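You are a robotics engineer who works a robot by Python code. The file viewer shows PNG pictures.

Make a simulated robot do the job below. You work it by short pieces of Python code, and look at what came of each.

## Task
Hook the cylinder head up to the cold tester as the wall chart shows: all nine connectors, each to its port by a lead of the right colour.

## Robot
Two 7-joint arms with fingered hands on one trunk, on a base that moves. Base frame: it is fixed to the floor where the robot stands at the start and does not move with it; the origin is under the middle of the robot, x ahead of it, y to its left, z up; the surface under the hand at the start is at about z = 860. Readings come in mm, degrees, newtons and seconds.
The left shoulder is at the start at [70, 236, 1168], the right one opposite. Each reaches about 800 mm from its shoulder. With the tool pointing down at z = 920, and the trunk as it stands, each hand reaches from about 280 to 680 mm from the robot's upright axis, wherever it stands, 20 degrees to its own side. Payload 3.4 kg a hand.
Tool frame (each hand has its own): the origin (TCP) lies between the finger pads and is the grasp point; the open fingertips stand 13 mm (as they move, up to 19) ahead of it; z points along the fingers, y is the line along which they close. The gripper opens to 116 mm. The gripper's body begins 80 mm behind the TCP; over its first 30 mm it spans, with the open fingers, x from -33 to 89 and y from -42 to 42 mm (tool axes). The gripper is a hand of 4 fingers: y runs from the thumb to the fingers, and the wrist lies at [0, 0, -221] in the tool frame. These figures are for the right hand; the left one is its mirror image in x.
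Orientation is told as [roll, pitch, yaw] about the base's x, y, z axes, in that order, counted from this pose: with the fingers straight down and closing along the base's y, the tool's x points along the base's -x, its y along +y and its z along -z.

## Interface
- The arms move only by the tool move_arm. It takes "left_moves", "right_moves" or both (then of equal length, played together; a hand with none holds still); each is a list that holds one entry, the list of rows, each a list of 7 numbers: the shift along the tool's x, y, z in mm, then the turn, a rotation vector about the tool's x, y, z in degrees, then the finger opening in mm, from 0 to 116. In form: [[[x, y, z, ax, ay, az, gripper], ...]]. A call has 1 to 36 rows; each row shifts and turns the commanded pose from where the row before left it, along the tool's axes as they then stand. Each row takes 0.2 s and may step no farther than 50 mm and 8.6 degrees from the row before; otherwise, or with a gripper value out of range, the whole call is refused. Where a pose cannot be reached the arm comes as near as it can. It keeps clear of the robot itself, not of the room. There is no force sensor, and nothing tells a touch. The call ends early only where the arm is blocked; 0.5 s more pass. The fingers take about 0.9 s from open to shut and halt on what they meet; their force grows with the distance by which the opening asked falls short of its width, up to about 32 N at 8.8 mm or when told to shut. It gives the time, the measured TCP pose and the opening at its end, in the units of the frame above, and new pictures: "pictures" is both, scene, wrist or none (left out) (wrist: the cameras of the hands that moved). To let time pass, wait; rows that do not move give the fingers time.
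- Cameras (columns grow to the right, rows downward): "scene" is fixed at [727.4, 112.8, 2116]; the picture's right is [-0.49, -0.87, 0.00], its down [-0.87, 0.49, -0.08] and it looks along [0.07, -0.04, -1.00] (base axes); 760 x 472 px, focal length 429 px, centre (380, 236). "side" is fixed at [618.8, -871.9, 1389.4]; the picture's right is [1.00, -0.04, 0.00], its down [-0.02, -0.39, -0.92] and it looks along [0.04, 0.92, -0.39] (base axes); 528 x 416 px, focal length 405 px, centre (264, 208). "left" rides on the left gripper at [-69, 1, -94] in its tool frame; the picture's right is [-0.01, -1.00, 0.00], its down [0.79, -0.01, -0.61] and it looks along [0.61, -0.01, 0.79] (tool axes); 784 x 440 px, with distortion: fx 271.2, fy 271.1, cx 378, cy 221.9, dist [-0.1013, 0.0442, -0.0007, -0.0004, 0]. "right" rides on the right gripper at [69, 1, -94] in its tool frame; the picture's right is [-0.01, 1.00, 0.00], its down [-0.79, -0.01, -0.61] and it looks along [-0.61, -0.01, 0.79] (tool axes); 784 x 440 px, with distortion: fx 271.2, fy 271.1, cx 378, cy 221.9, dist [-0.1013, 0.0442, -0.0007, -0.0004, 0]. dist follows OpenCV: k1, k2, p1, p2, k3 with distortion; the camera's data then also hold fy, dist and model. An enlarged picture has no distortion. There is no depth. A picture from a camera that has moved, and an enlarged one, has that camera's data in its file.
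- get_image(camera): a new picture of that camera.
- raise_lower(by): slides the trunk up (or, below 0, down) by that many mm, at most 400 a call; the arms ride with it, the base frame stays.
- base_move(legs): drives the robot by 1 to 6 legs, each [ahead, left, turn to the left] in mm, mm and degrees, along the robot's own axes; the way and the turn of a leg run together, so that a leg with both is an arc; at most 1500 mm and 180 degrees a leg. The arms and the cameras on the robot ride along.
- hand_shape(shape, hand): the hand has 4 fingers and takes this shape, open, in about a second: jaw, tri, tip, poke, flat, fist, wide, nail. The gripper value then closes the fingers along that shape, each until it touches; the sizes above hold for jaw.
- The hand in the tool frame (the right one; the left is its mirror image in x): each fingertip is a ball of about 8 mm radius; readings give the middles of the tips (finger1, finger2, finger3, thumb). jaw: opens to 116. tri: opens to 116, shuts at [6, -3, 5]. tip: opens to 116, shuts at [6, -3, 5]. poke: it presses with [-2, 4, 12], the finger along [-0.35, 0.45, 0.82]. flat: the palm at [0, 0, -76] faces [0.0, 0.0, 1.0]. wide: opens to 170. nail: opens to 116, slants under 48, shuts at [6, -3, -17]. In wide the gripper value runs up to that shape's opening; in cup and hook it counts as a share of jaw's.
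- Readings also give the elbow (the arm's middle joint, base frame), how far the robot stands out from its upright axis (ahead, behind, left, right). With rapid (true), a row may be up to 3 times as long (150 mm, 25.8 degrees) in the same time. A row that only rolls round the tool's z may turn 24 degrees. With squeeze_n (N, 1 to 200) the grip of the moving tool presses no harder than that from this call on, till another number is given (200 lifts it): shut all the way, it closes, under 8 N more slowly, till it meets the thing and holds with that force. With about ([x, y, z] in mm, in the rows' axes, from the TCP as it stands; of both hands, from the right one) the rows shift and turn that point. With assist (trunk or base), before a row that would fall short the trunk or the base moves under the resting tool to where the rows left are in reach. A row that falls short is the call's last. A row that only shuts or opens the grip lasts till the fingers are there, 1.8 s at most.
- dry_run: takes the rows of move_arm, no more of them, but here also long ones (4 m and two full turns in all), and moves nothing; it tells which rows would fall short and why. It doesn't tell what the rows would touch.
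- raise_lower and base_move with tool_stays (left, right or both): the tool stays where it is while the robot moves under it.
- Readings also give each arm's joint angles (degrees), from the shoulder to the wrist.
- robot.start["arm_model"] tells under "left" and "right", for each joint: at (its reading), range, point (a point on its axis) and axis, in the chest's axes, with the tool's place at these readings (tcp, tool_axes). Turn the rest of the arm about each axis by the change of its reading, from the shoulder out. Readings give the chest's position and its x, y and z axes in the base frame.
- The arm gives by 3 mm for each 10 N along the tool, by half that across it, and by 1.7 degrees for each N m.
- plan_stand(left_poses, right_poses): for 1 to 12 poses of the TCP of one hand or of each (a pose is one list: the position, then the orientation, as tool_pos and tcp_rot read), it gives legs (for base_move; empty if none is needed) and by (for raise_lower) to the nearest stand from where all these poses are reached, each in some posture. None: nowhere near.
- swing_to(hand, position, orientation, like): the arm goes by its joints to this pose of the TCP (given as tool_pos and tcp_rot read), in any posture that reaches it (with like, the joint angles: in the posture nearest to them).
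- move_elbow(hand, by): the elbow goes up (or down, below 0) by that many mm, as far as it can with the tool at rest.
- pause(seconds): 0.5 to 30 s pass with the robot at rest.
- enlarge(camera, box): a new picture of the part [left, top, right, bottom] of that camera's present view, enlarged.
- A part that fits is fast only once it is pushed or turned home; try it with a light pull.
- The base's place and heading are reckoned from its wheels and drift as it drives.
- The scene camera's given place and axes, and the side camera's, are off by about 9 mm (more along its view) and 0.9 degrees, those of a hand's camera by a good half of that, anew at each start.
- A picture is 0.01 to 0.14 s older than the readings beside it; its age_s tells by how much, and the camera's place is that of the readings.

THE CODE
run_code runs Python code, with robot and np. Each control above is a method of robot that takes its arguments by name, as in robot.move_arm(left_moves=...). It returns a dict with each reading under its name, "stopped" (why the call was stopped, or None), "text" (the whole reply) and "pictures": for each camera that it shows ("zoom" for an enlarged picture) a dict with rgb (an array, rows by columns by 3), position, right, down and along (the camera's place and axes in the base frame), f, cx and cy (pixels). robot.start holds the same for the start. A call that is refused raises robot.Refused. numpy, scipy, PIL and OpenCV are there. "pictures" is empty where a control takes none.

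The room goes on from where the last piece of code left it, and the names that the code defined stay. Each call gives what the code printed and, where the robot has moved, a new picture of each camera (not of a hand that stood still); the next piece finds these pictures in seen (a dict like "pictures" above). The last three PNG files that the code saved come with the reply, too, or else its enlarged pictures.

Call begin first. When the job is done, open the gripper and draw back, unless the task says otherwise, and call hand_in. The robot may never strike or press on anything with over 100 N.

Request:
begin()

```text
The code runs in /workdir/runs/start0.
time: 0.0
left_tool_pos: [520.6, 154.1, 1274.2]
left_tcp_rot: [0.0, -0.1, 0.0]
left_gripper_width: 116.0
left_shape: jaw
left_fingertips: [[-19.2, 65.6, 5.4], [18.9, 65.8, 4.4], [18.4, -66.1, 5.6], [-18.5, -66.6, 5.1]]
left_joint angles: [134.5, 11.8, -112.1, 41.3, -52.3, 115.1, -60.5]
left_elbow: [269.6, 266.9, 1350.9]
right_tool_pos: [530.5, -205.6, 1200.1]
right_tcp_rot: [0.0, 0.2, 0.1]
right_gripper_width: 115.8
right_shape: jaw
right_fingertips: [[19.8, 65.8, 4.7], [-18.9, 66.1, 4.9], [-19.3, -65.9, 4.3], [19.1, -66.0, 5.2]]
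right_joint angles: [117.7, 29.5, -87.2, 62.3, -75.2, 115.2, 126.7]
right_elbow: [293.7, -347.9, 1286.6]
trunk travel left (down, up): [-675.0, 265.0]
robot x, y, heading: [-1.9, 1.1, 0.1]
stands out: [616.0, 263.0, 339.0, 411.0]
chest position: [3.5, -1.3, 1168.7]
chest axes: [[1.0, 0.0, -0.0032], [0.0, 1.0, 0.0003], [0.0032, -0.0003, 1.0]]
at 0 s; pictures: scene, right, left, side
```

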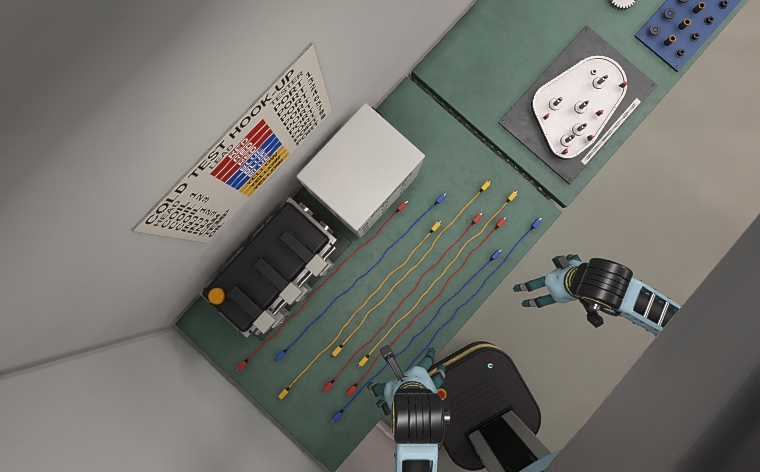

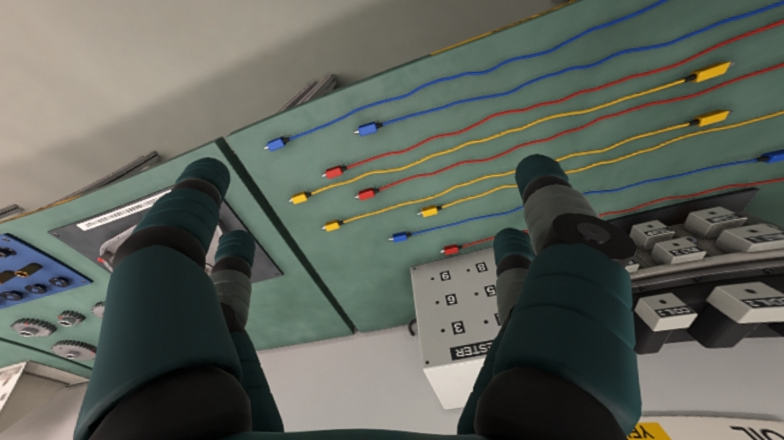

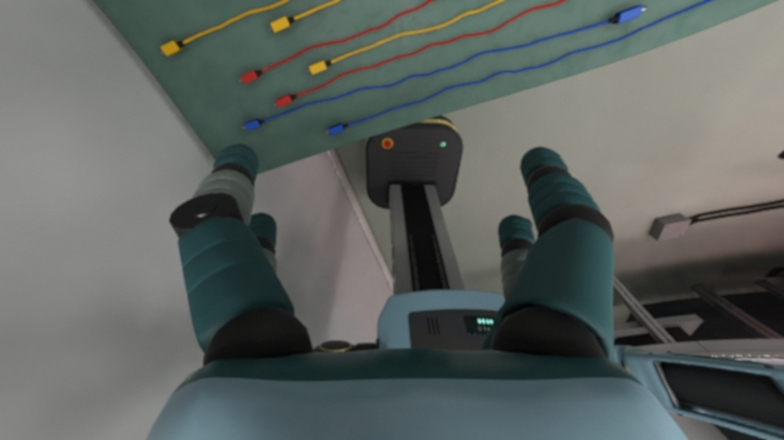

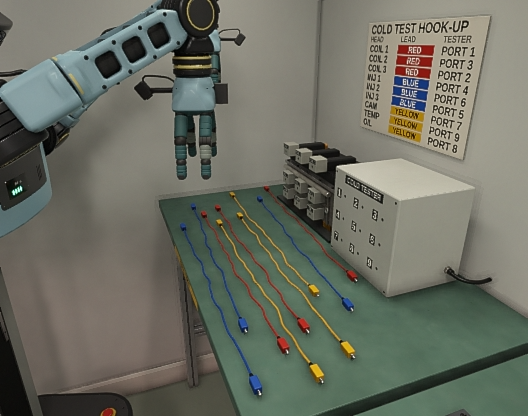

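```python
import json
print(robot.start.keys())
print(robot.start['arm_model'])
for k,v in robot.start['pictures'].items():
    print(k,{a:b for a,b in v.items() if a!='rgb'})
robot.enlarge(camera='side',box=[350,5,510,165])
robot.enlarge(camera='side',box=[270,130,400,290])
robot.enlarge(camera='scene',box=[190,170,370,350])
```

```text
dict_keys(['stopped', 'text', 'time', 'left_tool_pos', 'left_tcp_rot', 'left_gripper_width', 'left_shape', 'left_fingertips', 'left_joint angles', 'left_elbow', 'right_tool_pos', 'right_tcp_rot', 'right_gripper_width', 'right_shape', 'right_fingertips', 'right_joint angles', 'right_elbow', 'trunk travel left (down, up)', 'robot x, y, heading', 'stands out', 'chest position', 'chest axes', 'pictures', 'arm_model'])
{'left': {'at': [134.47, 11.79, -112.07, 41.28, -52.32, 115.06, -60.54], 'range': [[-66.0, 170.0], [-23.0, 147.0], [-147.0, 147.0], [2.0, 144.0], [-164.0, 164.0], [-115.0, 115.0], [-172.0, 172.0]], 'point': [[66.2, 169.6, 0.3], [66.2, 236.5, 0.2], [123.3, 253.2, 56.7], [268.1, 266.4, 184.5], [349.0, 246.6, 242.1], [511.3, 154.8, 330.5], [511.7, 154.8, 275.5]], 'axis': [[0.0, -1.0, 0.0003], [-0.7028, 0.0002, 0.7113], [-0.6964, -0.2045, -0.688], [0.5967, 0.3676, -0.7133], [-0.7864, 0.4449, -0.4286], [0.4912, 0.871, 0.0028], [-0.0062, 0.0002, 1.0]], 'slides': [False, False, False, False, False, False, False], 'tcp': [512.7, 154.7, 109.1], 'tool_axes': [[-1.0, -0.0006, -0.0062], [-0.0006, 1.0, -0.0002], [0.0062, -0.0002, -1.0]]}, 'right': {'at': [117.65, 29.45, -87.2, 62.27, -75.25, 115.24, 126.73], 'range': [[-66.0, 170.0], [-23.0, 147.0], [-147.0, 147.0], [2.0, 144.0], [-164.0, 164.0], [-115.0, 115.0], [-172.0, 172.0]], 'point': [[66.2, -168.8, 0.4], [66.2, -235.7, 0.4], [129.4, -276.0, 33.8], [288.6, -345.2, 119.5], [372.8, -316.7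, 167.9], [521.9, -205.0, 256.7], [522.2, -205.1, 201.7]], 'axis': [[0.0, -1.0, 0.0003], [0.467, -0.0003, -0.8843], [0.77, -0.4915, 0.4068], [-0.4877, -0.0422, 0.872], [0.7225, 0.5412, 0.4303], [-0.5981, 0.8014, -0.0036], [0.0056, -0.0004, -1.0]], 'slides': [False, False, False, False, False, False, False], 'tcp': [523.2, -205.1, 35.3], 'tool_axes': [[-1.0, -0.0002, -0.0056], [-0.0002, 1.0, -0.0004], [0.0056, -0.0004, -1.0]]}}
scene {'position': array([ 727.4,  112.8, 2116. ]), 'right': array([-0.4917, -0.8708,  0.    ]), 'down': array([-0.868 ,  0.4902, -0.0793]), 'along': array([ 0.0691, -0.039 , -0.9969]), 'f': 428.8, 'cx': 380.0, 'cy': 236.0, 'age_s': 0.083}
right {'position': array([ 460.9, -205.9, 1293.4]), 'right': array([8.9e-03, 1.0e+00, 6.0e-04]), 'down': array([ 0.796 , -0.0073,  0.6053]), 'along': array([ 0.6052, -0.005 , -0.796 ]), 'f': 271.2, 'cx': 378.0, 'cy': 221.9, 'fy': 271.1, 'dist': array([-0.1013,  0.0442, -0.0007, -0.0004,  0.    ]), 'model': 'radial', 'age_s': 0.02}
left {'position': array([ 590.9,  155. , 1367.3]), 'right': array([ 9.7e-03, -1.0e+00, -8.0e-04]), 'down': array([-0.7954, -0.0082,  0.6061]), 'along': array([-0.6061, -0.0052, -0.7954]), 'f': 271.2, 'cx': 378.0, 'cy': 221.9, 'fy': 271.1, 'dist': array([-0.1013,  0.0442, -0.0007, -0.0004,  0.    ]), 'model': 'radial', 'age_s': 0.021}
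side {'position': array([ 618.8, -871.9, 1389.4]), 'right': array([ 0.9991, -0.0415,  0.    ]), 'down': array([-0.0161, -0.3868, -0.922 ]), 'along': array([ 0.0382,  0.9212, -0.3872]), 'f': 404.8, 'cx': 264.0, 'cy': 208.0, 'age_s': 0.111}
at 0 s; pictures: 002_zoom.png, 003_zoom.png, 004_zoom.png
```

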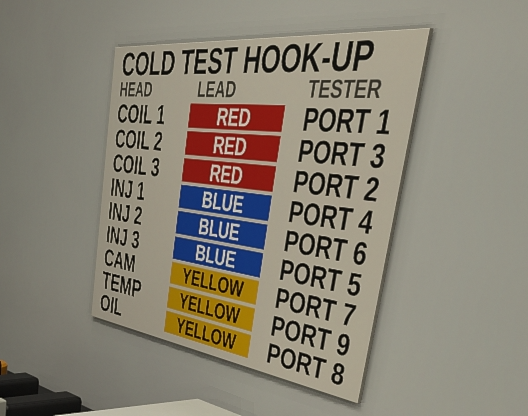

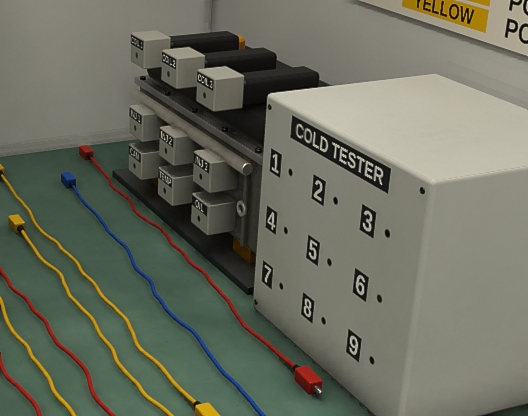

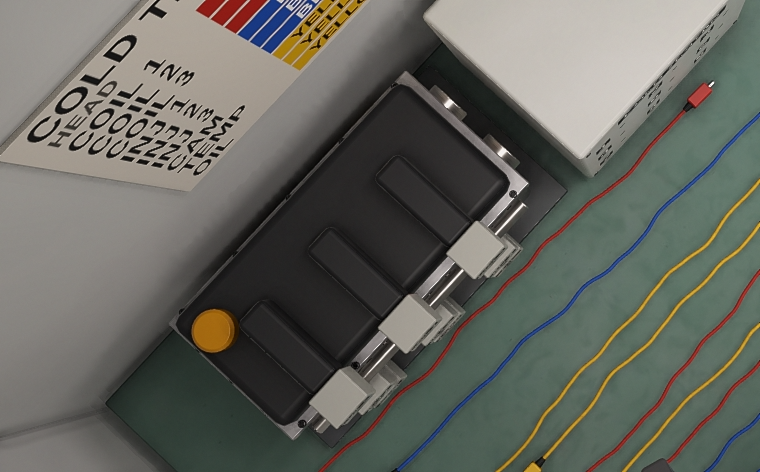

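```python
robot.enlarge(camera='side',box=[230,280,370,400])
robot.enlarge(camera='scene',box=[390,165,550,275])
robot.enlarge(camera='scene',box=[225,325,385,435])
```

```text
at 0 s; pictures: 005_zoom.png, 006_zoom.png, 007_zoom.png
```

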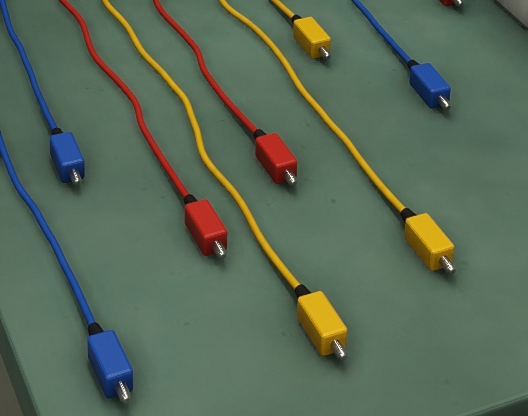

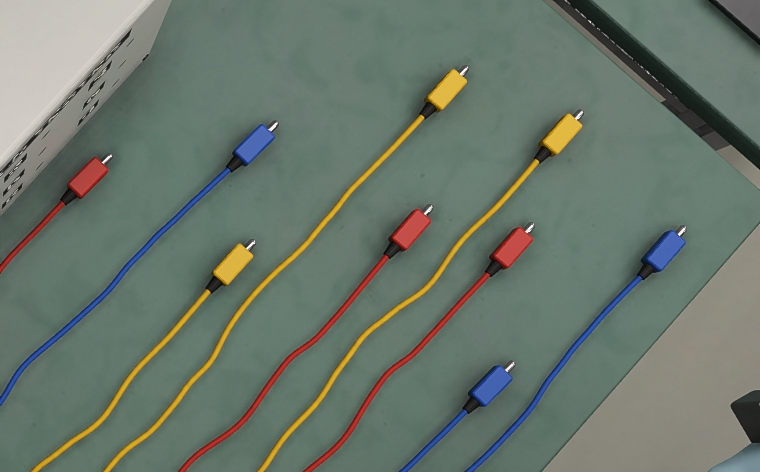

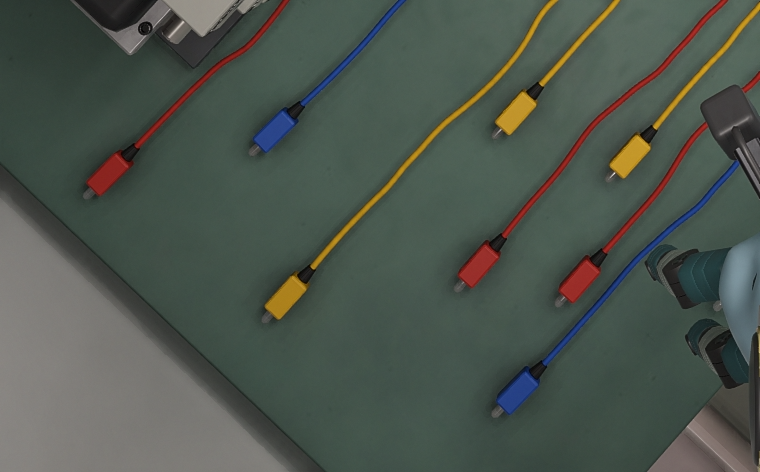

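```python
import cv2, time
from PIL import Image
from scipy.spatial.transform import Rotation as Rot
np.set_printoptions(precision=1,suppress=True,linewidth=160)
def ray(p,u,v):
    if 'dist' in p and p['dist'] is not None and np.any(np.array(p['dist'])!=0):
        K=np.array([[p['f'],0,p['cx']],[0,p.get('fy',p['f']),p['cy']],[0,0,1.]])
        x,y=cv2.undistortPointsIter(np.array([[[u,v]]],float),K,np.array(p['dist'],float),None,None,(3,100,1e-9))[0,0]
    else:
        x=(u-p['cx'])/p['f'];y=(v-p['cy'])/p.get('fy',p['f'])
    d=np.array(p['along'])+x*np.array(p['right'])+y*np.array(p['down'])
    return np.array(p['position'],float),d/np.linalg.norm(d)
def onz(p,u,v,z):
    o,d=ray(p,u,v);return o+d*(z-o[2])/d[2]
def tri(rs):
    A=np.zeros((3,3));b=np.zeros(3)
    for o,d in rs:
        M=np.eye(3)-np.outer(d,d);A+=M;b+=M@o
    x=np.linalg.solve(A,b)
    return x,[round(float(np.linalg.norm(np.cross(x-o,d))),1) for o,d in rs]
def proj(p,X):
    X=np.array(X,float)-p['position'];z=X@p['along'];x=X@p['right']/z;y=X@p['down']/z
    if 'dist' in p and p['dist'] is not None:
        k1,k2,p1,p2,k3=p['dist'];r2=x*x+y*y;f=1+k1*r2+k2*r2*r2
        x,y=x*f+2*p1*x*y+p2*(r2+2*x*x),y*f+p1*(r2+2*y*y)+2*p2*x*y
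    return np.array([p['f']*x+p['cx'],p.get('fy',p['f'])*y+p['cy']])
S0=robot.start['pictures']
sc,sd=S0['scene'],S0['side']
# right-end plugs
pr={'R1':((403,205),(352,275)),'B1':((440,198),(347,303)),'Y1':((436,226),(313,289)),'Y2':((485,186),(347,349)),'R2':((477,218),(304,324)),'Y3':((512,196),(317,372)),'R3':((500,223),(283,344)),'B2':((495,255),(243,324)),'B3':((536,224),(255,384))}
for k,(a,b) in pr.items(): print(k,tri([ray(sc,*a),ray(sd,*b)]))
pl={'R1':((242,366),(266,188)),'B1':((281,355),(260,199)),'Y2':((284,393),(232,194)),'Y1':((336,350),(240,215)),'R2':((329,386),(218,208)),'Y3':((363,361),(220,222)),'R3':((352,390),(204,215)),'B2':((337,416),(193,207))}
for k,(a,b) in pl.items(): print(k,tri([ray(sc,*a),ray(sd,*b)]))
for n,uv in dict(frontL=(335,470),frontR=(562,208),backR=(410,76),backL=(174,324)).items(): print(n,onz(sc,*uv,860))
for n,a,b in [('top front R',(357,231),(391,198)),('top front L',(297,177),(336,166)),('top back R',(424,156),(476,177)),('top back L',(366,103),(400,159))]:
    print(n,tri([ray(sc,*a),ray(sd,*b)]))
print(onz(sc,357,231,1050),onz(sc,297,177,1050),onz(sc,424,156,1050),onz(sc,366,103,1050))
```

```text
R1 (array([863.6, -41.2, 860.7]), [2.6, 2.6])
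B1 (array([ 827.6, -147.4,  857.4]), [2.1, 2.1])
Y1 (array([761.2, -94.8, 859.8]), [2.1, 2.1])
Y2 (array([ 794.7, -283.4,  853.8]), [3.6, 3.6])
R2 (array([ 723.5, -212.8,  857.1]), [3.4, 3.4])
Y3 (array([ 729.4, -337.7,  854.4]), [3.7, 3.7])
R3 (array([ 676.9, -265.1,  853.9]), [3.1, 3.1])
B2 (array([ 601.8, -203.7,  853.9]), [2.1, 2.1])
B3 (array([ 621.8, -357.1,  851.7]), [3.1, 3.1])
R1 (array([685.3, 593.4, 857.1]), [2.0, 2.0])
B1 (array([657.9, 481.1, 856.3]), [2.6, 2.6])
Y2 (array([558.4, 523.1, 861. ]), [0.6, 0.6])
Y1 (array([590.4, 336. , 858.4]), [0.4, 0.4])
R2 (array([513.1, 402.9, 856.7]), [2.0, 2.0])
Y3 (array([526.9, 283.3, 859.1]), [2.1, 2.1])
R3 (array([470.4, 351.4, 854.1]), [2.0, 2.0])
B2 (array([426.8, 424.4, 852.7]), [1.0, 1.0])
frontL [301.2 499.1 860. ]
frontR [ 622.4 -445.2  860. ]
backR [1193.  -254.4  860. ]
backL [885.1 707.8 860. ]
top front R (array([ 912.7,   92.1, 1008.6]), [71.3, 71.3])
top front L (array([ 940.6,  187.5, 1083.9]), [81.3, 81.3])
top back R (array([ 975.9, -143.8, 1133.3]), [74.4, 74.4])
top back L (array([1011.8,  -27.7, 1163.6]), [60.9, 60.9])
[ 840.4  114.9 1050. ] [1034.1  179.9 1050. ] [ 923.4 -125.8 1050. ] [1115.9  -65.5 1050. ]
at 0 s; pictures: none, as the robot has not moved
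```

```python
r=robot.hand_shape(shape='tip',hand='right'); print(r['text'])
r=robot.move_arm(right_moves=[[[0,0,0,0,0,0,15]]],pictures='both'); print(r['right_fingertips'],r['right_gripper_width'])
robot.enlarge(camera='side',box=[120,40,280,200])
robot.enlarge(camera='scene',box=[490,230,650,340])
```

```text
time: 0.9
left_tool_pos: [520.7, 154.5, 1274.0]
left_tcp_rot: [0.1, 0.0, 0.0]
left_gripper_width: 116.0
left_shape: jaw
left_fingertips: [[-19.2, 65.6, 5.4], [18.9, 65.8, 4.4], [18.4, -66.1, 5.6], [-18.5, -66.6, 5.1]]
left_joint angles: [134.4, 11.8, -112.1, 41.2, -52.3, 115.1, -60.6]
left_elbow: [274.5, 269.9, 1354.5]
right_tool_pos: [530.5, -205.8, 1199.9]
right_tcp_rot: [0.0, 0.2, 0.1]
right_gripper_width: 115.8
right_shape: tip
right_fingertips: [[19.8, 65.8, 4.7], [-18.9, 66.1, 4.9], [-19.3, -65.9, 4.3], [19.1, -66.0, 5.2]]
right_joint angles: [117.6, 29.4, -87.2, 62.2, -75.2, 115.3, 126.7]
right_elbow: [293.7, -347.9, 1286.6]
trunk travel left (down, up): [-675.0, 265.0]
robot x, y, heading: [-1.9, 1.1, 0.1]
stands out: [617.0, 263.0, 339.0, 411.0]
chest position: [3.5, -1.3, 1168.7]
chest axes: [[1.0, 0.0, -0.0033], [0.0, 1.0, 0.0004], [0.0033, -0.0004, 1.0]]
[[18.9, 14.9, 5.3], [-19.4, 15.1, 4.4], [-19.6, -15.5, 5.2], [18.8, -15.0, 5.0]] 13.8
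at 4 s; pictures: scene, right, side, 010_zoom.png, 011_zoom.png
```

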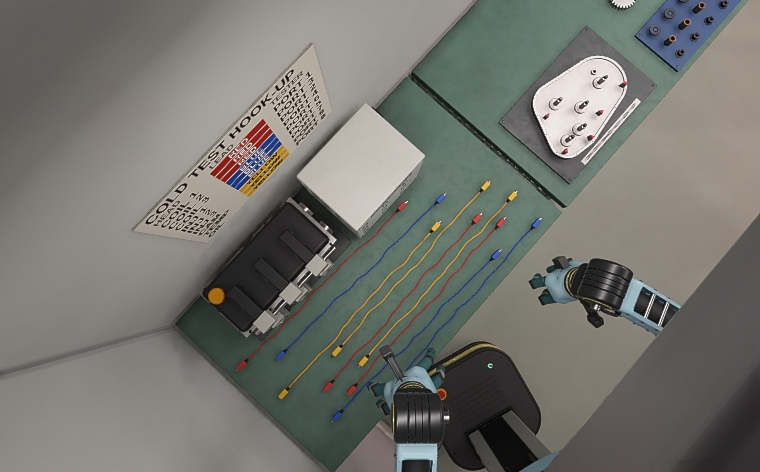

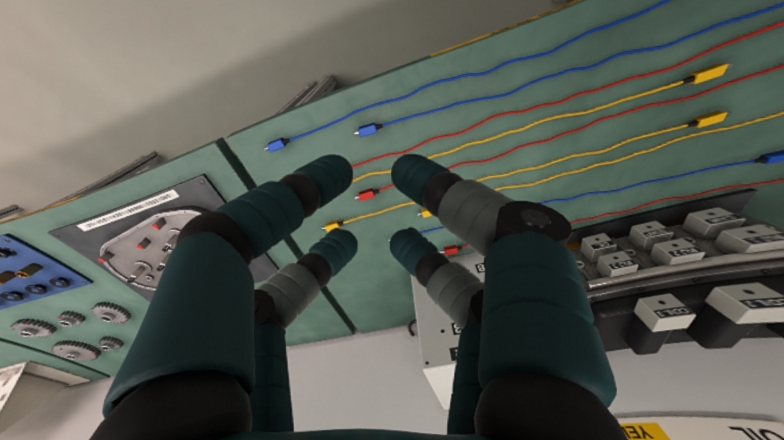

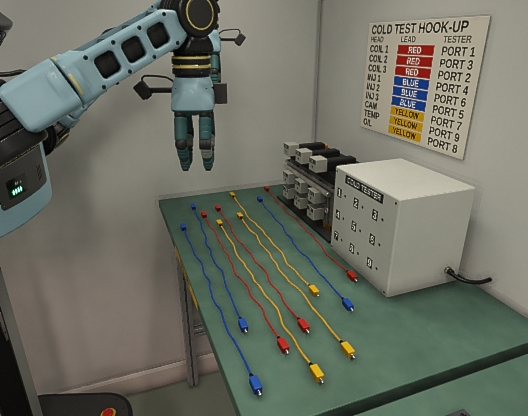

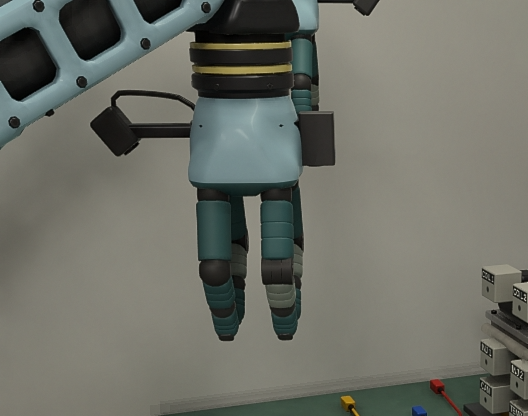

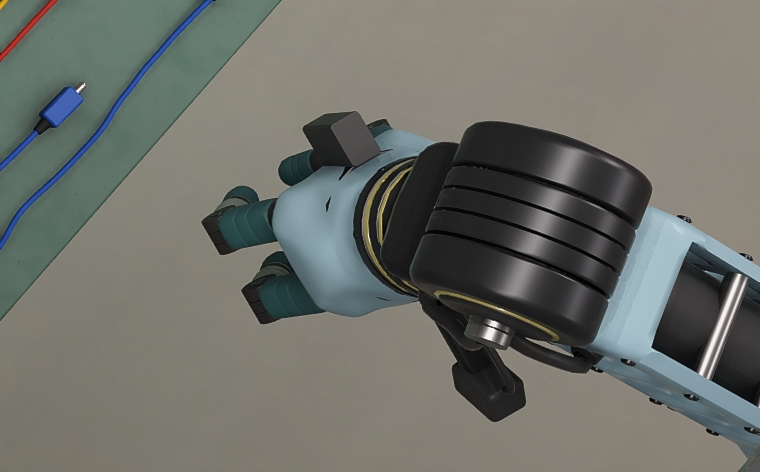

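```python
HD=np.radians(18.8)
Bm=Rot.from_euler('z',HD).as_matrix()   # bench->base
def tob(X): return np.array(X)@Bm   # base -> bench (u,v,z)
def frb(X): return np.array(X)@Bm.T
for n,a,b in [('top front L',(357,231),(336,166)),('top front R',(424,156),(391,198)),('top back R',(366,103),(476,177))]:
    x,e=tri([ray(sc,*a),ray(sd,*b)]);print(n,tob(x),e)
def onu(p,px,py,u):
    o,d=ray(p,px,py);o=tob(o);d=tob(d);return o+d*(u-o[0])/d[0]
def z3(x,y): return (335+(x-264)/2.6,210+(y-208)/2.6)
for n,uv in {1:(291,172),2:(335,201),3:(388,233),4:(286,230),5:(329,262),6:(380,297),7:(281,286),8:(324,320),9:(372,360)}.items():
    print(n,onu(sd,*z3(*uv),833))
for n,uv in dict(C1=(136,55),C2=(167,74),C3=(204,96),I1=(134,128),I2=(166,150),I3=(200,177),CAM=(133,162),TEMP=(164,190),OIL=(198,220)).items():
    print(n,onu(sd,*z3(*uv),858))
def z4(x,y): return (280+(x-380)/2.622,260+(y-236)/2.622)
for uv in [(372,389),(342,431),(441,315),(412,354),(507,244),(478,281)]: print(tob(onz(sc,*z4(*uv),1020)))
print(tob(onz(sc,500,350,200)))
R0=np.diag([-1.,1,-1])
def rpy2R(a): return Rot.from_euler('xyz',a,degrees=True).as_matrix()@R0
def R2rpy(R): return Rot.from_matrix(R@R0).as_euler('xyz',degrees=True)
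AM=robot.start['arm_model']
def fk(h,q):
    m=AM[h];R=np.eye(3);t=np.zeros(3);pts=[];axs=[]
    for i in range(7):
        p=np.array(m['point'][i]);a=np.array(m['axis'][i]);a=a/np.linalg.norm(a)
        pts.append(R@p+t);axs.append(R@a)
        Ri=Rot.from_rotvec(a*np.radians(q[i]-m['at'][i])).as_matrix()
        t=R@(p-Ri@p)+t;R=R@Ri
    return R@np.array(m['tcp'])+t,R@np.array(m['tool_axes']).T,np.array(pts),np.array(axs)
for h in ['left','right']:
    p,R,pts,axs=fk(h,AM[h]['at']);print(p,R,np.linalg.norm(pts[3]-pts[1]),np.linalg.norm(pts[5]-pts[3]))
```

```text
top front L [ 832.  -162.6 1087.9] [3.6, 3.6]
top front R [ 826.6 -403.7 1089.6] [3.6, 3.6]
top back R [1024.2 -411.1 1110.4] [8.3, 8.3]
1 [ 833.  -221.6 1026.7]
2 [ 833.  -295.7 1025.5]
3 [ 833.  -372.9 1026.7]
4 [ 833.  -221.4  965.7]
5 [ 833.  -296.   964.9]
6 [ 833.  -372.9  966.6]
7 [ 833.  -220.7  903.9]
8 [ 833.  -297.4  905. ]
9 [ 833.  -372.7  904.1]
C1 [ 858.   198.8 1035.5]
C2 [ 858.   105.3 1034.6]
C3 [ 858.     7.1 1034.4]
I1 [858.  200.3 934.7]
I2 [858.  100.9 936.9]
I3 [858.    7.4 934.4]
CAM [858.  201.2 885.6]
TEMP [858.  102.8 881.7]
OIL [858.    7.3 878.8]
[ 838.3  136.2 1020. ]
[ 832.7  184.7 1020. ]
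[ 836.6   39.8 1020. ]
[ 832.2   86.  1020. ]
[ 835.1  -53.5 1020. ]
[ 832.    -8.2 1020. ]
[  99.3 -217.6  200. ]
[512.7 154.7 109.1] [[-1. -0.  0.]
 [-0.  1. -0.]
 [-0. -0. -1.]] 274.9983818134209 304.8225713427403
[ 523.2 -205.1   35.3] [[-1. -0.  0.]
 [-0.  1. -0.]
 [-0. -0. -1.]] 275.0214900694126 304.8093994613683
at 4 s; pictures: none, as the robot has not moved
```

```python
def toolR(h,psi,th,roll=0):
    # bench/base-frame tool axes; psi = heading of pin direction, th = tilt from straight down toward the pin; camera on the upper side
    f=np.array([np.cos(np.radians(psi)),np.sin(np.radians(psi)),0]);up=np.array([0,0,1.])
    t=np.radians(th);z=f*np.sin(t)-up*np.cos(t);xu=f*np.cos(t)+up*np.sin(t)
    x=xu if h=='right' else -xu
    R=np.c_[x,np.cross(z,x),z]
    return Rot.from_rotvec(f*np.radians(roll)).as_matrix()@R
def pinchpt(h): return np.array([-19. if h=='right' else 19.,0,5])
def ik(h,p,R,q0,it=60):
    q=np.array(q0,float);rg=np.array(AM[h]['range'])
    for _ in range(it):
        pp,RR,pts,axs=fk(h,q)
        e=np.r_[p-pp,200*Rot.from_matrix(R@RR.T).as_rotvec()]
        if np.linalg.norm(e)<0.3: break
        J=np.r_[np.cross(axs,pp-pts).T,200*axs.T]
        dq=J.T@np.linalg.solve(J@J.T+100*np.eye(6),e)
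        dq*=min(1,0.4/np.abs(dq).max())
        q=np.clip(q+np.degrees(dq),rg[:,0],rg[:,1])
    return q,np.linalg.norm(e),pts
rng=np.random.default_rng(0)
def best(h,p,R,n=12):
    rg=np.array(AM[h]['range']);out=[]
    for i in range(n):
        q0=rg[:,0]+(rg[:,1]-rg[:,0])*rng.uniform(.2,.8,7)
        q,e,pts=ik(h,p,R,q0,40)
        if e<1: out.append((min((q-rg[:,0]).min(),(rg[:,1]-q).min()),q,pts[3]))
    out.sort(key=lambda a:-a[0]);return out
t0=time.time()
u0,v0,zc=200,-110,1168
for h,name,P,psi in [('right','pickL far',(780,243,856),90),('right','pickL near',(540,264,856),90),('left','pickL far',(780,243,856),90),('left','pickL near',(540,264,856),90),
   ('left','pickR far',(736,-406,856),-90),('left','pickR near',(474,-540,856),-90),('right','pickR far',(736,-406,856),-90),('right','pickR near',(474,-540,856),-90),
   ('left','CAM',(810,160,900),0),('left','C3',(810,-30,1040),0),('right','CAM',(810,160,900),0),('right','C3',(810,-30,1040),0),('right','P9',(810,-372,905),0),('right','P1',(810,-220,1025),0),('left','P9',(810,-372,905),0),('left','P1',(810,-220,1025),0)]:
    R=toolR(h,psi,70);p=np.array(P)-R@pinchpt(h)-np.array([u0,v0,zc])
    o=best(h,p,R,6)
    print(h,name,len(o),*( (round(o[0][0]),o[0][1],o[0][2]+[u0,v0,zc]) if o else ()))
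print(time.time()-t0)
```

```text
right pickL far 0
right pickL near 3 4 [  44.6  -19.3  -81.1   57.5  -97.5   21.4 -134.2] [ 444.6 -228.5  995. ]
left pickL far 3 7 [  66.    10.6  -87.2   37.5   16.4 -108.1 -150.5] [ 517.4  148.4 1058.7]
left pickL near 4 13 [-10.9  -4.4 -10.2 115.8 101.1 102.2 -12.7] [243.2 100.1 895.6]
left pickR far 0
left pickR near 0
right pickR far 4 9 [  86.9    3.8 -137.3   55.4   72.8 -105.7 -126.5] [ 539.  -344.6 1133.3]
right pickR near 3 0 [-23.3  22.5 -11.5 129.1 123.1 115.   -2.5] [ 191.8 -445.2  923.1]
left CAM 4 16 [  5.5  -7.4  10.6 109.5   9.  -45.4  72.4] [321.1  96.4 900.6]
left C3 4 5 [ 71.3  33.4 -76.3 111.3   9.1 -79.1 166.7] [ 499.3  253.8 1097.1]
right CAM 0
right C3 3 7 [ 41.2 -16.3 -45.2  85.4 -31.9 -76.7 136.2] [ 451.  -249.5  989. ]
right P9 4 0 [ 109.2   47.9 -146.8  110.2   -9.6  -52.1 -139.5] [ 458.3 -537.9 1210.8]
right P1 4 6 [ 18.6 -11.8 -16.7 113.9 157.7  66.4 -79. ] [ 377.8 -281.6  925.4]
left P9 0
left P1 1 0 [  92.7   -5.6 -101.7   77.5   23.9  -79.1 -172. ] [ 535.6   71.9 1175.8]
2.024879217147827
at 4 s; pictures: none, as the robot has not moved
```

```python
r=robot.base_move(legs=[[240,-35,0],[0,0,18.7]]);print(r['text'])
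```

```text
time: 7.1
left_tool_pos: [686.2, 277.5, 1273.4]
left_tcp_rot: [0.0, 0.1, 18.8]
left_gripper_width: 116.0
left_shape: jaw
left_fingertips: [[-19.2, 65.6, 5.4], [18.9, 65.8, 4.4], [18.4, -66.1, 5.6], [-18.5, -66.6, 5.1]]
left_joint angles: [134.4, 11.7, -112.0, 41.2, -52.3, 115.1, -60.5]
left_elbow: [413.4, 304.1, 1352.1]
right_tool_pos: [810.3, -58.2, 1200.3]
right_tcp_rot: [0.1, 0.1, 18.7]
right_gripper_width: 13.9
right_shape: tip
right_fingertips: [[18.9, 14.9, 5.3], [-19.4, 15.1, 4.4], [-19.6, -15.5, 5.2], [18.8, -15.0, 5.0]]
right_joint angles: [117.7, 29.7, -87.1, 62.7, -75.1, 115.3, 127.0]
right_elbow: [629.2, -267.6, 1288.6]
trunk travel left (down, up): [-675.0, 265.0]
robot x, y, heading: [242.9, -36.3, 18.9]
stands out: [617.0, 263.0, 338.0, 413.0]
chest position: [245.6, -33.3, 1168.5]
chest axes: [[0.947, 0.3212, -0.0033], [-0.3212, 0.947, 0.001], [0.0035, 0.0001, 1.0]]
at 7 s; pictures: scene, right, left, side
```

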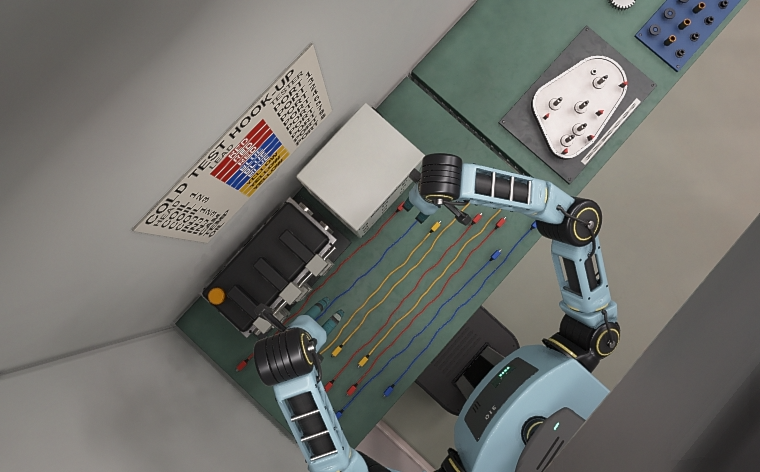

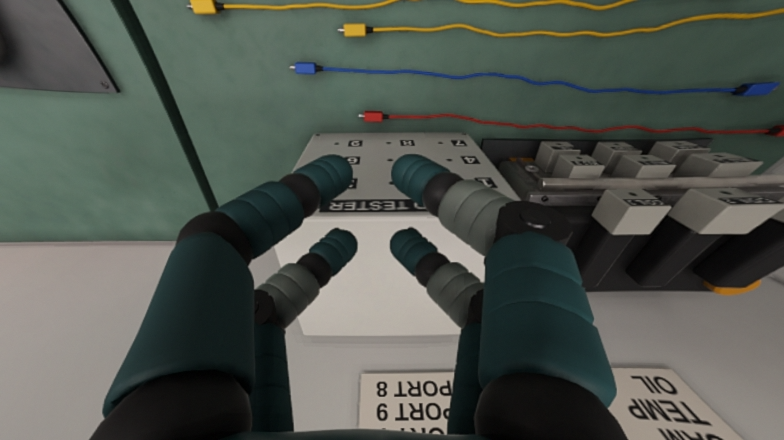

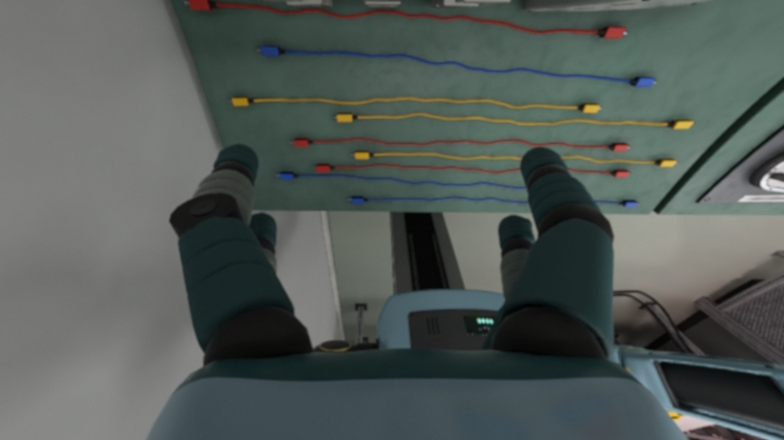

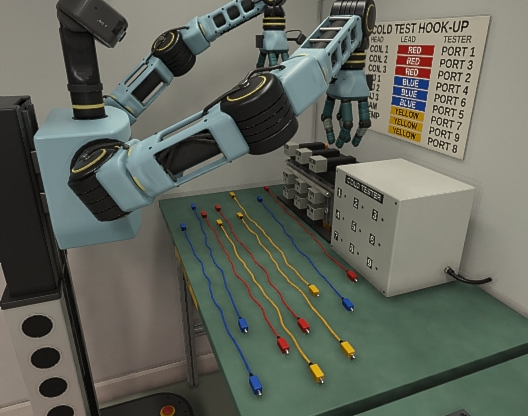

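```python
ST={'r':r}
def chest():
    r=ST['r'];return tob(r['chest position']),Bm.T@np.array(r['chest axes']).T
def ik_sw(h,p,R,sw,q0,it=60):
    # p,R in chest frame; sw = elbow swivel (0 = down, 90 = outward, 180 = up)
    m=AM[h];Sh=np.array(m['point'][1]);W=p-R[:,2]*221.5;d=np.linalg.norm(W-Sh);n=(W-Sh)/d
    if d>579: return None
    a=(275**2-304.8**2+d*d)/(2*d);rr=np.sqrt(max(275**2-a*a,0))
    dn=np.array([0,0,-1.]);dn=dn-n*(dn@n);dn/=np.linalg.norm(dn);ou=np.cross(n,dn)*(1 if h=='left' else -1)
    E=Sh+a*n+rr*(dn*np.cos(np.radians(sw))+ou*np.sin(np.radians(sw)))
    q=np.array(q0,float)
    for _ in range(it):
        pp,RR,pts,axs=fk(h,q)
        e=np.r_[p-pp,200*Rot.from_matrix(R@RR.T).as_rotvec(),0.3*(E-pts[3])]
        Je=np.cross(axs,pts[3]-pts).T;Je[:,3:]=0
        J=np.r_[np.cross(axs,pp-pts).T,200*axs.T,0.3*Je]
        dq=np.linalg.solve(J.T@J+20*np.eye(7),J.T@e)
        dq*=min(1,0.4/np.abs(dq).max());q=q+np.degrees(dq)
        if np.abs(dq).max()<1e-3:break
    q=(q+180)%360-180
    return q,np.linalg.norm(e[:6]),pts[3]
def marg(h,q):
    rg=np.array(AM[h]['range']);return min((q-rg[:,0]).min(),(rg[:,1]-q).min())
def flip(q):
    q=q.copy();q[4]+=180;q[5]*=-1;q[6]+=180;return (q+180)%360-180
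cp,cR=chest();print(cp,cR)
np.set_printoptions(precision=0)
for h,name,P,psi in [('left','pickL far',(780,243,856),90),('left','pickL Y1',(697,310,856),90),('left','pickL near',(540,264,856),90),('left','pickL B3',(500,110,856),90),('left','CAM',(810,160,900),0),('left','OIL',(810,-30,900),0),('left','C3',(810,-30,1040),0),
   ('right','pickR far',(736,-406,856),-90),('right','pickR near',(474,-540,856),-90),('right','P9',(810,-372,905),0),('right','P7',(810,-220,905),0),('right','P1',(810,-220,1025),0)]:
    R=toolR(h,psi,70);p=cR.T@(np.array(P)-R@pinchpt(h)-cp);R=cR.T@R
    print(h,name)
    for sw in [20,50,80,110]:
        o=ik_sw(h,p,R,sw,[50,20,-60,70,0,-60,100 if h=='left' else -100])
        if o is None: print('far');break
        print('  ',sw,o[0],round(marg(h,o[0])),flip(o[0])[4:],round(marg(h,flip(o[0]))),round(o[1]),cR@o[2]+cp)
np.set_printoptions(precision=1)
```

```text
[ 221.8 -110.7 1168.5] [[ 1.  0.  0.]
 [-0.  1. -0.]
 [-0.  0.  1.]]
left pickL far
   20 [  42.    2.  -26.   51.  -51. -107. -173.] -1 [129. 107.   7.] 8 0 [489. 124. 981.]
   50 [  50.   13.  -54.   51.  -19. -114. -162.] 1 [161. 114.  18.] 1 0 [ 508.  163. 1008.]
   80 [  63.   18.  -84.   51.   14. -115. -149.] 0 [-166.  115.   31.] -2 0 [ 530.  181. 1051.]
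   110 [  77.   15. -115.   51.   45. -109. -137.] 6 [-135.  109.   43.] 6 0 [ 550.  173. 1097.]
left pickL Y1
   20 [  19.   13.  -17.   85.  -54. -108.  176.] -4 [126. 108.  -4.] 7 0 [403. 179. 925.]
   50 [  31.   31.  -43.   85.  -24. -121. -168.] -6 [156. 121.  12.] -6 0 [431. 251. 970.]
   80 [  54.   42.  -79.   85.   11. -123. -146.] -8 [-169.  123.   34.] -8 0 [ 471.  287. 1042.]
   110 [  81.   39. -118.   85.   43. -114. -126.] 1 [-137.  114.   54.] 1 0 [ 513.  277. 1121.]
left pickL near
   20 [  -8.   21.  -25.  120.  -59. -124.  177.] -9 [121. 124.  -3.] -9 0 [280. 211. 907.]
   50 [  11.   43.  -48.  120.  -25. -141. -158.] -26 [155. 141.  22.] -26 0 [349. 295. 961.]
   80 [  49.   53.  -90.  120.   24. -141. -118.] -26 [-156.  141.   62.] -26 0 [ 430.  326. 1045.]
   110 [  87.   43. -132.  120.   59. -125.  -93.] -10 [-121.  125.   87.] -10 0 [ 502.  296. 1138.]
left pickL B3
   20 [  11.   14.  -58.  111.  -57. -153. -172.] -38 [123. 153.   8.] -38 0 [353. 166. 905.]
   50 [  36.   22.  -82.  111.   18. -162. -112.] -47 [-162.  162.   68.] -47 0 [446. 204. 958.]
   80 [  63.   20. -108.  111.   71. -145.  -75.] -30 [-109.  145.  105.] -30 0 [ 522.  194. 1042.]
   110 [  87.    8. -129.  111.   93. -121.  -70.] -6 [-87. 121. 110.] -6 0 [ 561.  140. 1134.]
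left CAM
   20 [ -0.  18.  -3. 114.   4. -43. 105.] 30 [-176.   43.  -75.] -12 0 [316. 207. 907.]
   50 [  6.  43. -22. 114.  -4. -43. 140.] 30 [176.  43. -40.] -12 0 [337. 305. 966.]
   80 [ 35.  64. -60. 114. -10. -46. 174.] -2 [170.  46.  -6.] -6 0 [ 383.  360. 1059.]
   110 [  94.   62. -128.  114.  -13.  -51. -155.] 17 [167.  51.  25.] -3 0 [ 439.  355. 1162.]
left OIL
   20 [ 15.  11. -38. 106. -29. -58. 138.] 34 [151.  58. -42.] 13 0 [381. 161. 912.]
   50 [ 35.  27. -61. 106. -20. -68. 161.] 11 [160.  68. -19.] 4 0 [446. 230. 969.]
   80 [  63.   33.  -92.  106.   -8.  -74. -176.] -4 [172.  74.   4.] -8 0 [ 506.  252. 1059.]
   110 [  91.   26. -123.  106.    5.  -74. -152.] 20 [-175.   74.   28.] -11 0 [ 546.  222. 1157.]
left C3
   20 [ 29.   6. -34. 116. -18. -79. 123.] 28 [162.  79. -57.] 2 0 [440. 138. 940.]
   50 [ 47.  25. -53. 116.  -4. -83. 147.] 25 [176.  83. -33.] -12 0 [ 489.  222. 1008.]
   80 [ 76.  36. -82. 116.  11. -82. 172.] 0 [-169.   82.   -8.] -5 0 [ 521.  263. 1115.]
   110 [ 108.   32. -114.  116.   24.  -75. -165.] 7 [-156.   75.   15.] 8 0 [ 526.  248. 1232.]
right pickR far
   20 [  35.    1.  -32.   64.  -52. -118. -174.] -3 [128. 118.   6.] -3 0 [ 463. -335.  957.]
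   50 [  46.   13.  -58.   64.  -18. -126. -159.] -11 [162. 126.  21.] -11 0 [ 495. -382.  991.]
   80 [  63.   17.  -88.   64.   19. -126. -141.] -11 [-161.  126.   39.] -11 0 [ 528. -401. 1046.]
   110 [  80.   14. -117.   64.   53. -117. -126.] -2 [-127.  117.   54.] -2 0 [ 553. -387. 1107.]
right pickR near
   20 [ -29.   21.  -10.  132.  -59. -113.  178.] -6 [121. 113.  -2.] 2 0 [ 189. -439.  929.]
   50 [ -18.   48.  -26.  132.  -32. -132. -160.] -17 [148. 132.  20.] -17 0 [ 252. -541.  977.]
   80 [  22.   68.  -71.  132.    9. -138. -124.] -23 [-171.  138.   56.] -23 0 [ 345. -590. 1054.]
   110 [  87.   59. -140.  132.   45. -126.  -93.] -11 [-135.  126.   87.] -11 0 [ 442. -572. 1138.]
right P9
   20 [  1.  18.  -5. 115.   2. -45. 107.] 29 [-178.   45.  -73.] -14 0 [ 319. -427.  907.]
   50 [  8.  43. -23. 115.  -5. -45. 141.] 29 [175.  45. -39.] -11 0 [ 342. -525.  967.]
   80 [ 38.  63. -62. 115.  -9. -48. 174.] -2 [171.  48.  -6.] -7 0 [ 388. -579. 1061.]
   110 [  95.   60. -128.  115.  -11.  -53. -155.] 17 [169.  53.  25.] -5 0 [ 443. -573. 1164.]
right P7
   20 [ 13.  13. -33. 110. -25. -57. 134.] 34 [155.  57. -46.] 9 0 [ 370. -393.  910.]
   50 [ 32.  31. -56. 110. -18. -65. 158.] 14 [162.  65. -22.] 2 0 [ 431. -469.  968.]
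   80 [  62.   39.  -90.  110.   -9.  -71. -177.] -5 [171.  71.   3.] -7 0 [ 491. -497. 1060.]
   110 [  92.   32. -124.  110.    3.  -72. -153.] 19 [-177.   72.   27.] -13 0 [ 534. -469. 1161.]
right P1
   20 [ 25.   9. -30. 119. -15. -75. 122.] 25 [165.  75. -58.] -1 0 [ 424. -377.  931.]
   50 [ 43.  30. -50. 119.  -3. -79. 147.] 25 [177.  79. -33.] -13 0 [ 469. -465. 1000.]
   80 [ 73.  42. -81. 119.   9. -78. 172.] 0 [-171.   78.   -8.] -7 0 [ 502. -507. 1107.]
   110 [ 108.   37. -117.  119.   20.  -72. -164.] 8 [-160.   72.   16.] 4 0 [ 514. -491. 1226.]
at 7 s; pictures: none, as the robot has not moved
```

```python
np.set_printoptions(precision=0)
def scan(h,name,P,psi,th=70,zs=(1168,1250,1330,1410),sws=(20,50,80,110,140),dc=(0,0),hd=0):
    print(h,name)
    Rb=Rot.from_euler('z',hd,degrees=True).as_matrix()
    for zc in zs:
        c=np.array([cp[0]+dc[0],cp[1]+dc[1],zc])
        R=toolR(h,psi,th);p=Rb.T@(np.array(P)-R@pinchpt(h)-c);R=Rb.T@R
        s=''
        for sw in sws:
            o=ik_sw(h,p,R,sw,[50,20,-60,70,0,-60,100])
            if o is None: s='far';break
            q=o[0] if o[0][5]<0 else flip(o[0])
            rg=np.array(AM[h]['range'])
            m=min((q-rg[:,0])[[0,1,2,3,5]].min(),(rg[:,1]-q)[[0,1,2,3,5]].min())
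            s+=f' |{sw}: m{m:.0f} q5 {q[4]:.0f} q7 {q[6]%360:.0f} ez {(o[2]+c)[2]:.0f}'
        print('  ',zc,s)
for h,name,P,psi in [('left','pickL B1',(778,235,856),90),('left','pickL Y1',(697,310,856),90),('left','pickL Y2',(667,120,856),90),('left','pickL near',(540,264,856),90),('left','pickL B3',(500,100,856),90),('left','CAM',(810,160,900),0),('left','OIL',(810,-30,900),0),('left','C3',(810,-30,1040),0)]:
    scan(h,name,P,psi)
np.set_printoptions(precision=1)
```

```text
left pickL B1
   1168  |20: m7 q5 -50 q7 187 ez 981 |50: m-0 q5 -19 q7 198 ez 1008 |80: m-1 q5 14 q7 212 ez 1050 |110: m6 q5 46 q7 223 ez 1097 |140: m3 q5 75 q7 229 ez 1136
   1250 far
   1330 far
   1410 far
left pickL Y1
   1168  |20: m7 q5 -54 q7 176 ez 924 |50: m-6 q5 -24 q7 192 ez 970 |80: m-8 q5 11 q7 214 ez 1042 |110: m1 q5 43 q7 234 ez 1121 |140: m-2 q5 70 q7 245 ez 1186
   1250  |20: m14 q5 -52 q7 189 ez 1004 |50: m4 q5 -23 q7 203 ez 1038 |80: m2 q5 9 q7 220 ez 1091 |110: m8 q5 39 q7 236 ez 1150 |140: m1 q5 67 q7 245 ez 1198
   1330  |20: m24 q5 -52 q7 206 ez 1097 |50: m17 q5 -23 q7 214 ez 1114 |80: m16 q5 7 q7 224 ez 1141 |110: m20 q5 36 q7 234 ez 1171 |140: m3 q5 65 q7 240 ez 1195
   1410 far
left pickL Y2
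   1168  |20: m-16 q5 -53 q7 187 ez 935 |50: m-26 q5 -12 q7 208 ez 977 |80: m-23 q5 33 q7 236 ez 1043 |110: m-9 q5 67 q7 251 ez 1116 |140: m3 q5 93 q7 254 ez 1176
   1250  |20: m-8 q5 -44 q7 203 ez 1017 |50: m-14 q5 -8 q7 219 ez 1046 |80: m-11 q5 29 q7 237 ez 1093 |110: m-1 q5 62 q7 248 ez 1144 |140: m-2 q5 89 q7 252 ez 1186
   1330  |20: m9 q5 -37 q7 222 ez 1129 |50: m7 q5 -6 q7 227 ez 1136 |80: m8 q5 25 q7 233 ez 1147 |110: m11 q5 56 q7 238 ez 1159 |140: m-9 q5 86 q7 240 ez 1169
   1410 far
left pickL near
   1168  |20: m-9 q5 -59 q7 177 ez 907 |50: m-26 q5 -25 q7 202 ez 960 |80: m-26 q5 24 q7 242 ez 1045 |110: m-10 q5 59 q7 267 ez 1138 |140: m-8 q5 80 q7 276 ez 1214
   1250  |20: m-3 q5 -53 q7 193 ez 987 |50: m-16 q5 -21 q7 215 ez 1028 |80: m-17 q5 19 q7 245 ez 1093 |110: m-3 q5 52 q7 267 ez 1165 |140: m-8 q5 75 q7 278 ez 1223
   1330  |20: m5 q5 -50 q7 206 ez 1063 |50: m-6 q5 -19 q7 224 ez 1092 |80: m-6 q5 16 q7 247 ez 1139 |110: m4 q5 47 q7 265 ez 1190 |140: m-7 q5 72 q7 275 ez 1233
   1410  |20: m16 q5 -47 q7 220 ez 1140 |50: m8 q5 -18 q7 233 ez 1157 |80: m7 q5 13 q7 247 ez 1185 |110: m14 q5 43 q7 260 ez 1215 |140: m-6 q5 70 q7 268 ez 1240
left pickL B3
   1168  |20: m-39 q5 -56 q7 189 ez 905 |50: m-47 q5 21 q7 251 ez 958 |80: m-29 q5 72 q7 286 ez 1042 |110: m-6 q5 94 q7 290 ez 1134 |140: m3 q5 111 q7 284 ez 1210
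   1250  |20: m-30 q5 -37 q7 213 ez 984 |50: m-34 q5 17 q7 252 ez 1025 |80: m-21 q5 60 q7 279 ez 1090 |110: m-1 q5 86 q7 286 ez 1162 |140: m-6 q5 107 q7 283 ez 1221
   1330  |20: m-18 q5 -28 q7 228 ez 1063 |50: m-20 q5 14 q7 252 ez 1092 |80: m-11 q5 51 q7 271 ez 1137 |110: m5 q5 80 q7 280 ez 1188 |140: m-14 q5 104 q7 279 ez 1229
   1410  |20: m-1 q5 -22 q7 240 ez 1150 |50: m-2 q5 12 q7 252 ez 1164 |80: m3 q5 44 q7 262 ez 1186 |110: m2 q5 74 q7 268 ez 1209 |140: m-25 q5 102 q7 268 ez 1229
left CAM
   1168  |20: m30 q5 4 q7 105 ez 907 |50: m30 q5 -4 q7 140 ez 966 |80: m30 q5 -10 q7 174 ez 1059 |110: m19 q5 -13 q7 205 ez 1161 |140: m-14 q5 -12 q7 234 ez 1245
   1250  |20: m39 q5 -2 q7 108 ez 985 |50: m42 q5 -19 q7 152 ez 1033 |80: m42 q5 -26 q7 186 ez 1108 |110: m27 q5 -25 q7 213 ez 1191 |140: m-8 q5 -19 q7 238 ez 1259
   1330  |20: m37 q5 -13 q7 119 ez 1063 |50: m57 q5 -42 q7 173 ez 1099 |80: m58 q5 -43 q7 201 ez 1155 |110: m34 q5 -36 q7 222 ez 1218 |140: m-1 q5 -25 q7 243 ez 1269
   1410  |20: m34 q5 -120 q7 225 ez 1144 |50: m49 q5 -82 q7 213 ez 1167 |80: m59 q5 -64 q7 222 ez 1203 |110: m38 q5 -47 q7 235 ez 1242 |140: m5 q5 -30 q7 249 ez 1274
left OIL
   1168  |20: m34 q5 -29 q7 138 ez 912 |50: m38 q5 -20 q7 161 ez 969 |80: m38 q5 -8 q7 184 ez 1058 |110: m24 q5 5 q7 208 ez 1157 |140: m2 q5 17 q7 232 ez 1238
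   1250  |20: m34 q5 -39 q7 150 ez 989 |50: m48 q5 -30 q7 172 ez 1035 |80: m47 q5 -18 q7 193 ez 1108 |110: m21 q5 -4 q7 215 ez 1187 |140: m-2 q5 11 q7 237 ez 1253
   1330  |20: m32 q5 -54 q7 168 ez 1068 |50: m43 q5 -42 q7 185 ez 1102 |80: m45 q5 -27 q7 203 ez 1155 |110: m19 q5 -11 q7 221 ez 1214 |140: m-5 q5 6 q7 240 ez 1263
   1410  |20: m25 q5 -79 q7 198 ez 1154 |50: m32 q5 -57 q7 205 ez 1173 |80: m33 q5 -37 q7 216 ez 1204 |110: m18 q5 -17 q7 229 ez 1237 |140: m-8 q5 3 q7 243 ez 1264
left C3
   1168  |20: m28 q5 -18 q7 123 ez 940 |50: m28 q5 -4 q7 147 ez 1008 |80: m28 q5 11 q7 172 ez 1114 |110: m28 q5 24 q7 195 ez 1232 |140: m9 q5 33 q7 218 ez 1329
   1250  |20: m32 q5 -24 q7 131 ez 1001 |50: m32 q5 -13 q7 155 ez 1064 |80: m32 q5 -1 q7 179 ez 1163 |110: m27 q5 12 q7 203 ez 1272 |140: m5 q5 23 q7 227 ez 1362
   1330  |20: m34 q5 -31 q7 141 ez 1072 |50: m40 q5 -23 q7 164 ez 1126 |80: m40 q5 -11 q7 187 ez 1212 |110: m23 q5 2 q7 210 ez 1305 |140: m1 q5 15 q7 233 ez 1383
   1410  |20: m34 q5 -42 q7 154 ez 1148 |50: m47 q5 -33 q7 175 ez 1191 |80: m48 q5 -20 q7 195 ez 1259 |110: m20 q5 -6 q7 216 ez 1334 |140: m-3 q5 10 q7 238 ez 1396
at 7 s; pictures: none, as the robot has not moved
```

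```python
def posture(h,P,R,c,hd,sw):
    Rb=Rot.from_euler('z',hd,degrees=True).as_matrix()
    p=Rb.T@(np.array(P)-R@pinchpt(h)-c)
    o=ik_sw(h,p,Rb.T@R,sw,[70,20,-100,70,10,-70,-140],30)
    if o is None or o[1]>2: return None
    q=o[0] if o[0][5]<0 else flip(o[0])
    return q,Rb@o[2]+c
def score(h,P,psi,uv,hd,th=70,zs=(1100,1170,1240,1310,1380),sws=(80,100,120)):
    b=(-99,)
    R=toolR(h,psi,th)
    for zc in zs:
        for sw in sws:
            o=posture(h,P,R,np.array([*uv,zc]),hd,sw)
            if o is None: break
            q,E=o;m=min(marg(h,q),(378-70-E[1])/3,(E[2]-940)/3,q[3]-22)
            if m>b[0]: b=(round(m),zc,sw)
    return b
tests=[((778,235,856),90),((697,310,856),90),((667,120,856),90),((540,264,856),90),((500,100,856),90),((810,160,900),0),((810,-30,900),0),((810,-30,1040),0)]
t0=time.time()
for uv,hd in [((220,-300),0),((260,-300),0),((260,-250),15),((300,-250),25),((260,-350),10)]:
    print(uv,hd,[score('left',P,psi,uv,hd) for P,psi in tests])
print(time.time()-t0)
```

```text
(220, -300) 0 [(25, 1170, 120), (30, 1240, 120), (16, 1310, 120), (25, 1380, 120), (11, 1380, 120), (50, 1310, 80), (36, 1380, 100), (19, 1100, 80)]
(260, -300) 0 [(26, 1240, 120), (31, 1310, 100), (22, 1380, 120), (24, 1380, 80), (8, 1380, 120), (51, 1310, 80), (34, 1380, 100), (16, 1380, 100)]
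(260, -250) 15 [(19, 1170, 100), (23, 1240, 120), (12, 1310, 120), (20, 1380, 120), (5, 1380, 100), (32, 1380, 100), (31, 1380, 100), (16, 1240, 120)]
(300, -250) 25 [(17, 1100, 120), (22, 1240, 100), (10, 1310, 100), (18, 1380, 100), (5, 1380, 100), (32, 1310, 100), (26, 1380, 100), (20, 1240, 120)]
(260, -350) 10 [(22, 1100, 120), (29, 1240, 120), (19, 1310, 120), (33, 1380, 80), (12, 1380, 120), (54, 1240, 80), (40, 1380, 100), (22, 1100, 80)]
1.963883638381958
at 7 s; pictures: none, as the robot has not moved
```

```python
L0=S0['left']
x,e=tri([ray(sc,441,395),ray(L0,387,144)]);print(x,e)
x,e=tri([ray(sc,490,366),ray(L0,443,144)]);print(x,e)
for uv in [(440,362),(470,345),(495,343),(515,362),(541,410)]: print(onz(sc,*uv,x[2]))
robot.enlarge(camera='side',box=[100,250,310,416])
r=robot.raise_lower(by=130);print(r['chest position'],r['stopped'])
```

```text
[182.2 131.  342.8] [18.6, 18.6]
[201.6 -85.9 390.9] [16.1, 16.1]
[296.6  84.4 390.9]
[295.3 -52.  390.9]
[ 253.4 -142.1  390.9]
[ 151.2 -173.2  390.9]
[ -56.7 -167.2  390.9]
[247.0, -32.8, 1296.8] None
at 9 s; pictures: scene, right, left, side, 015_zoom.png
```

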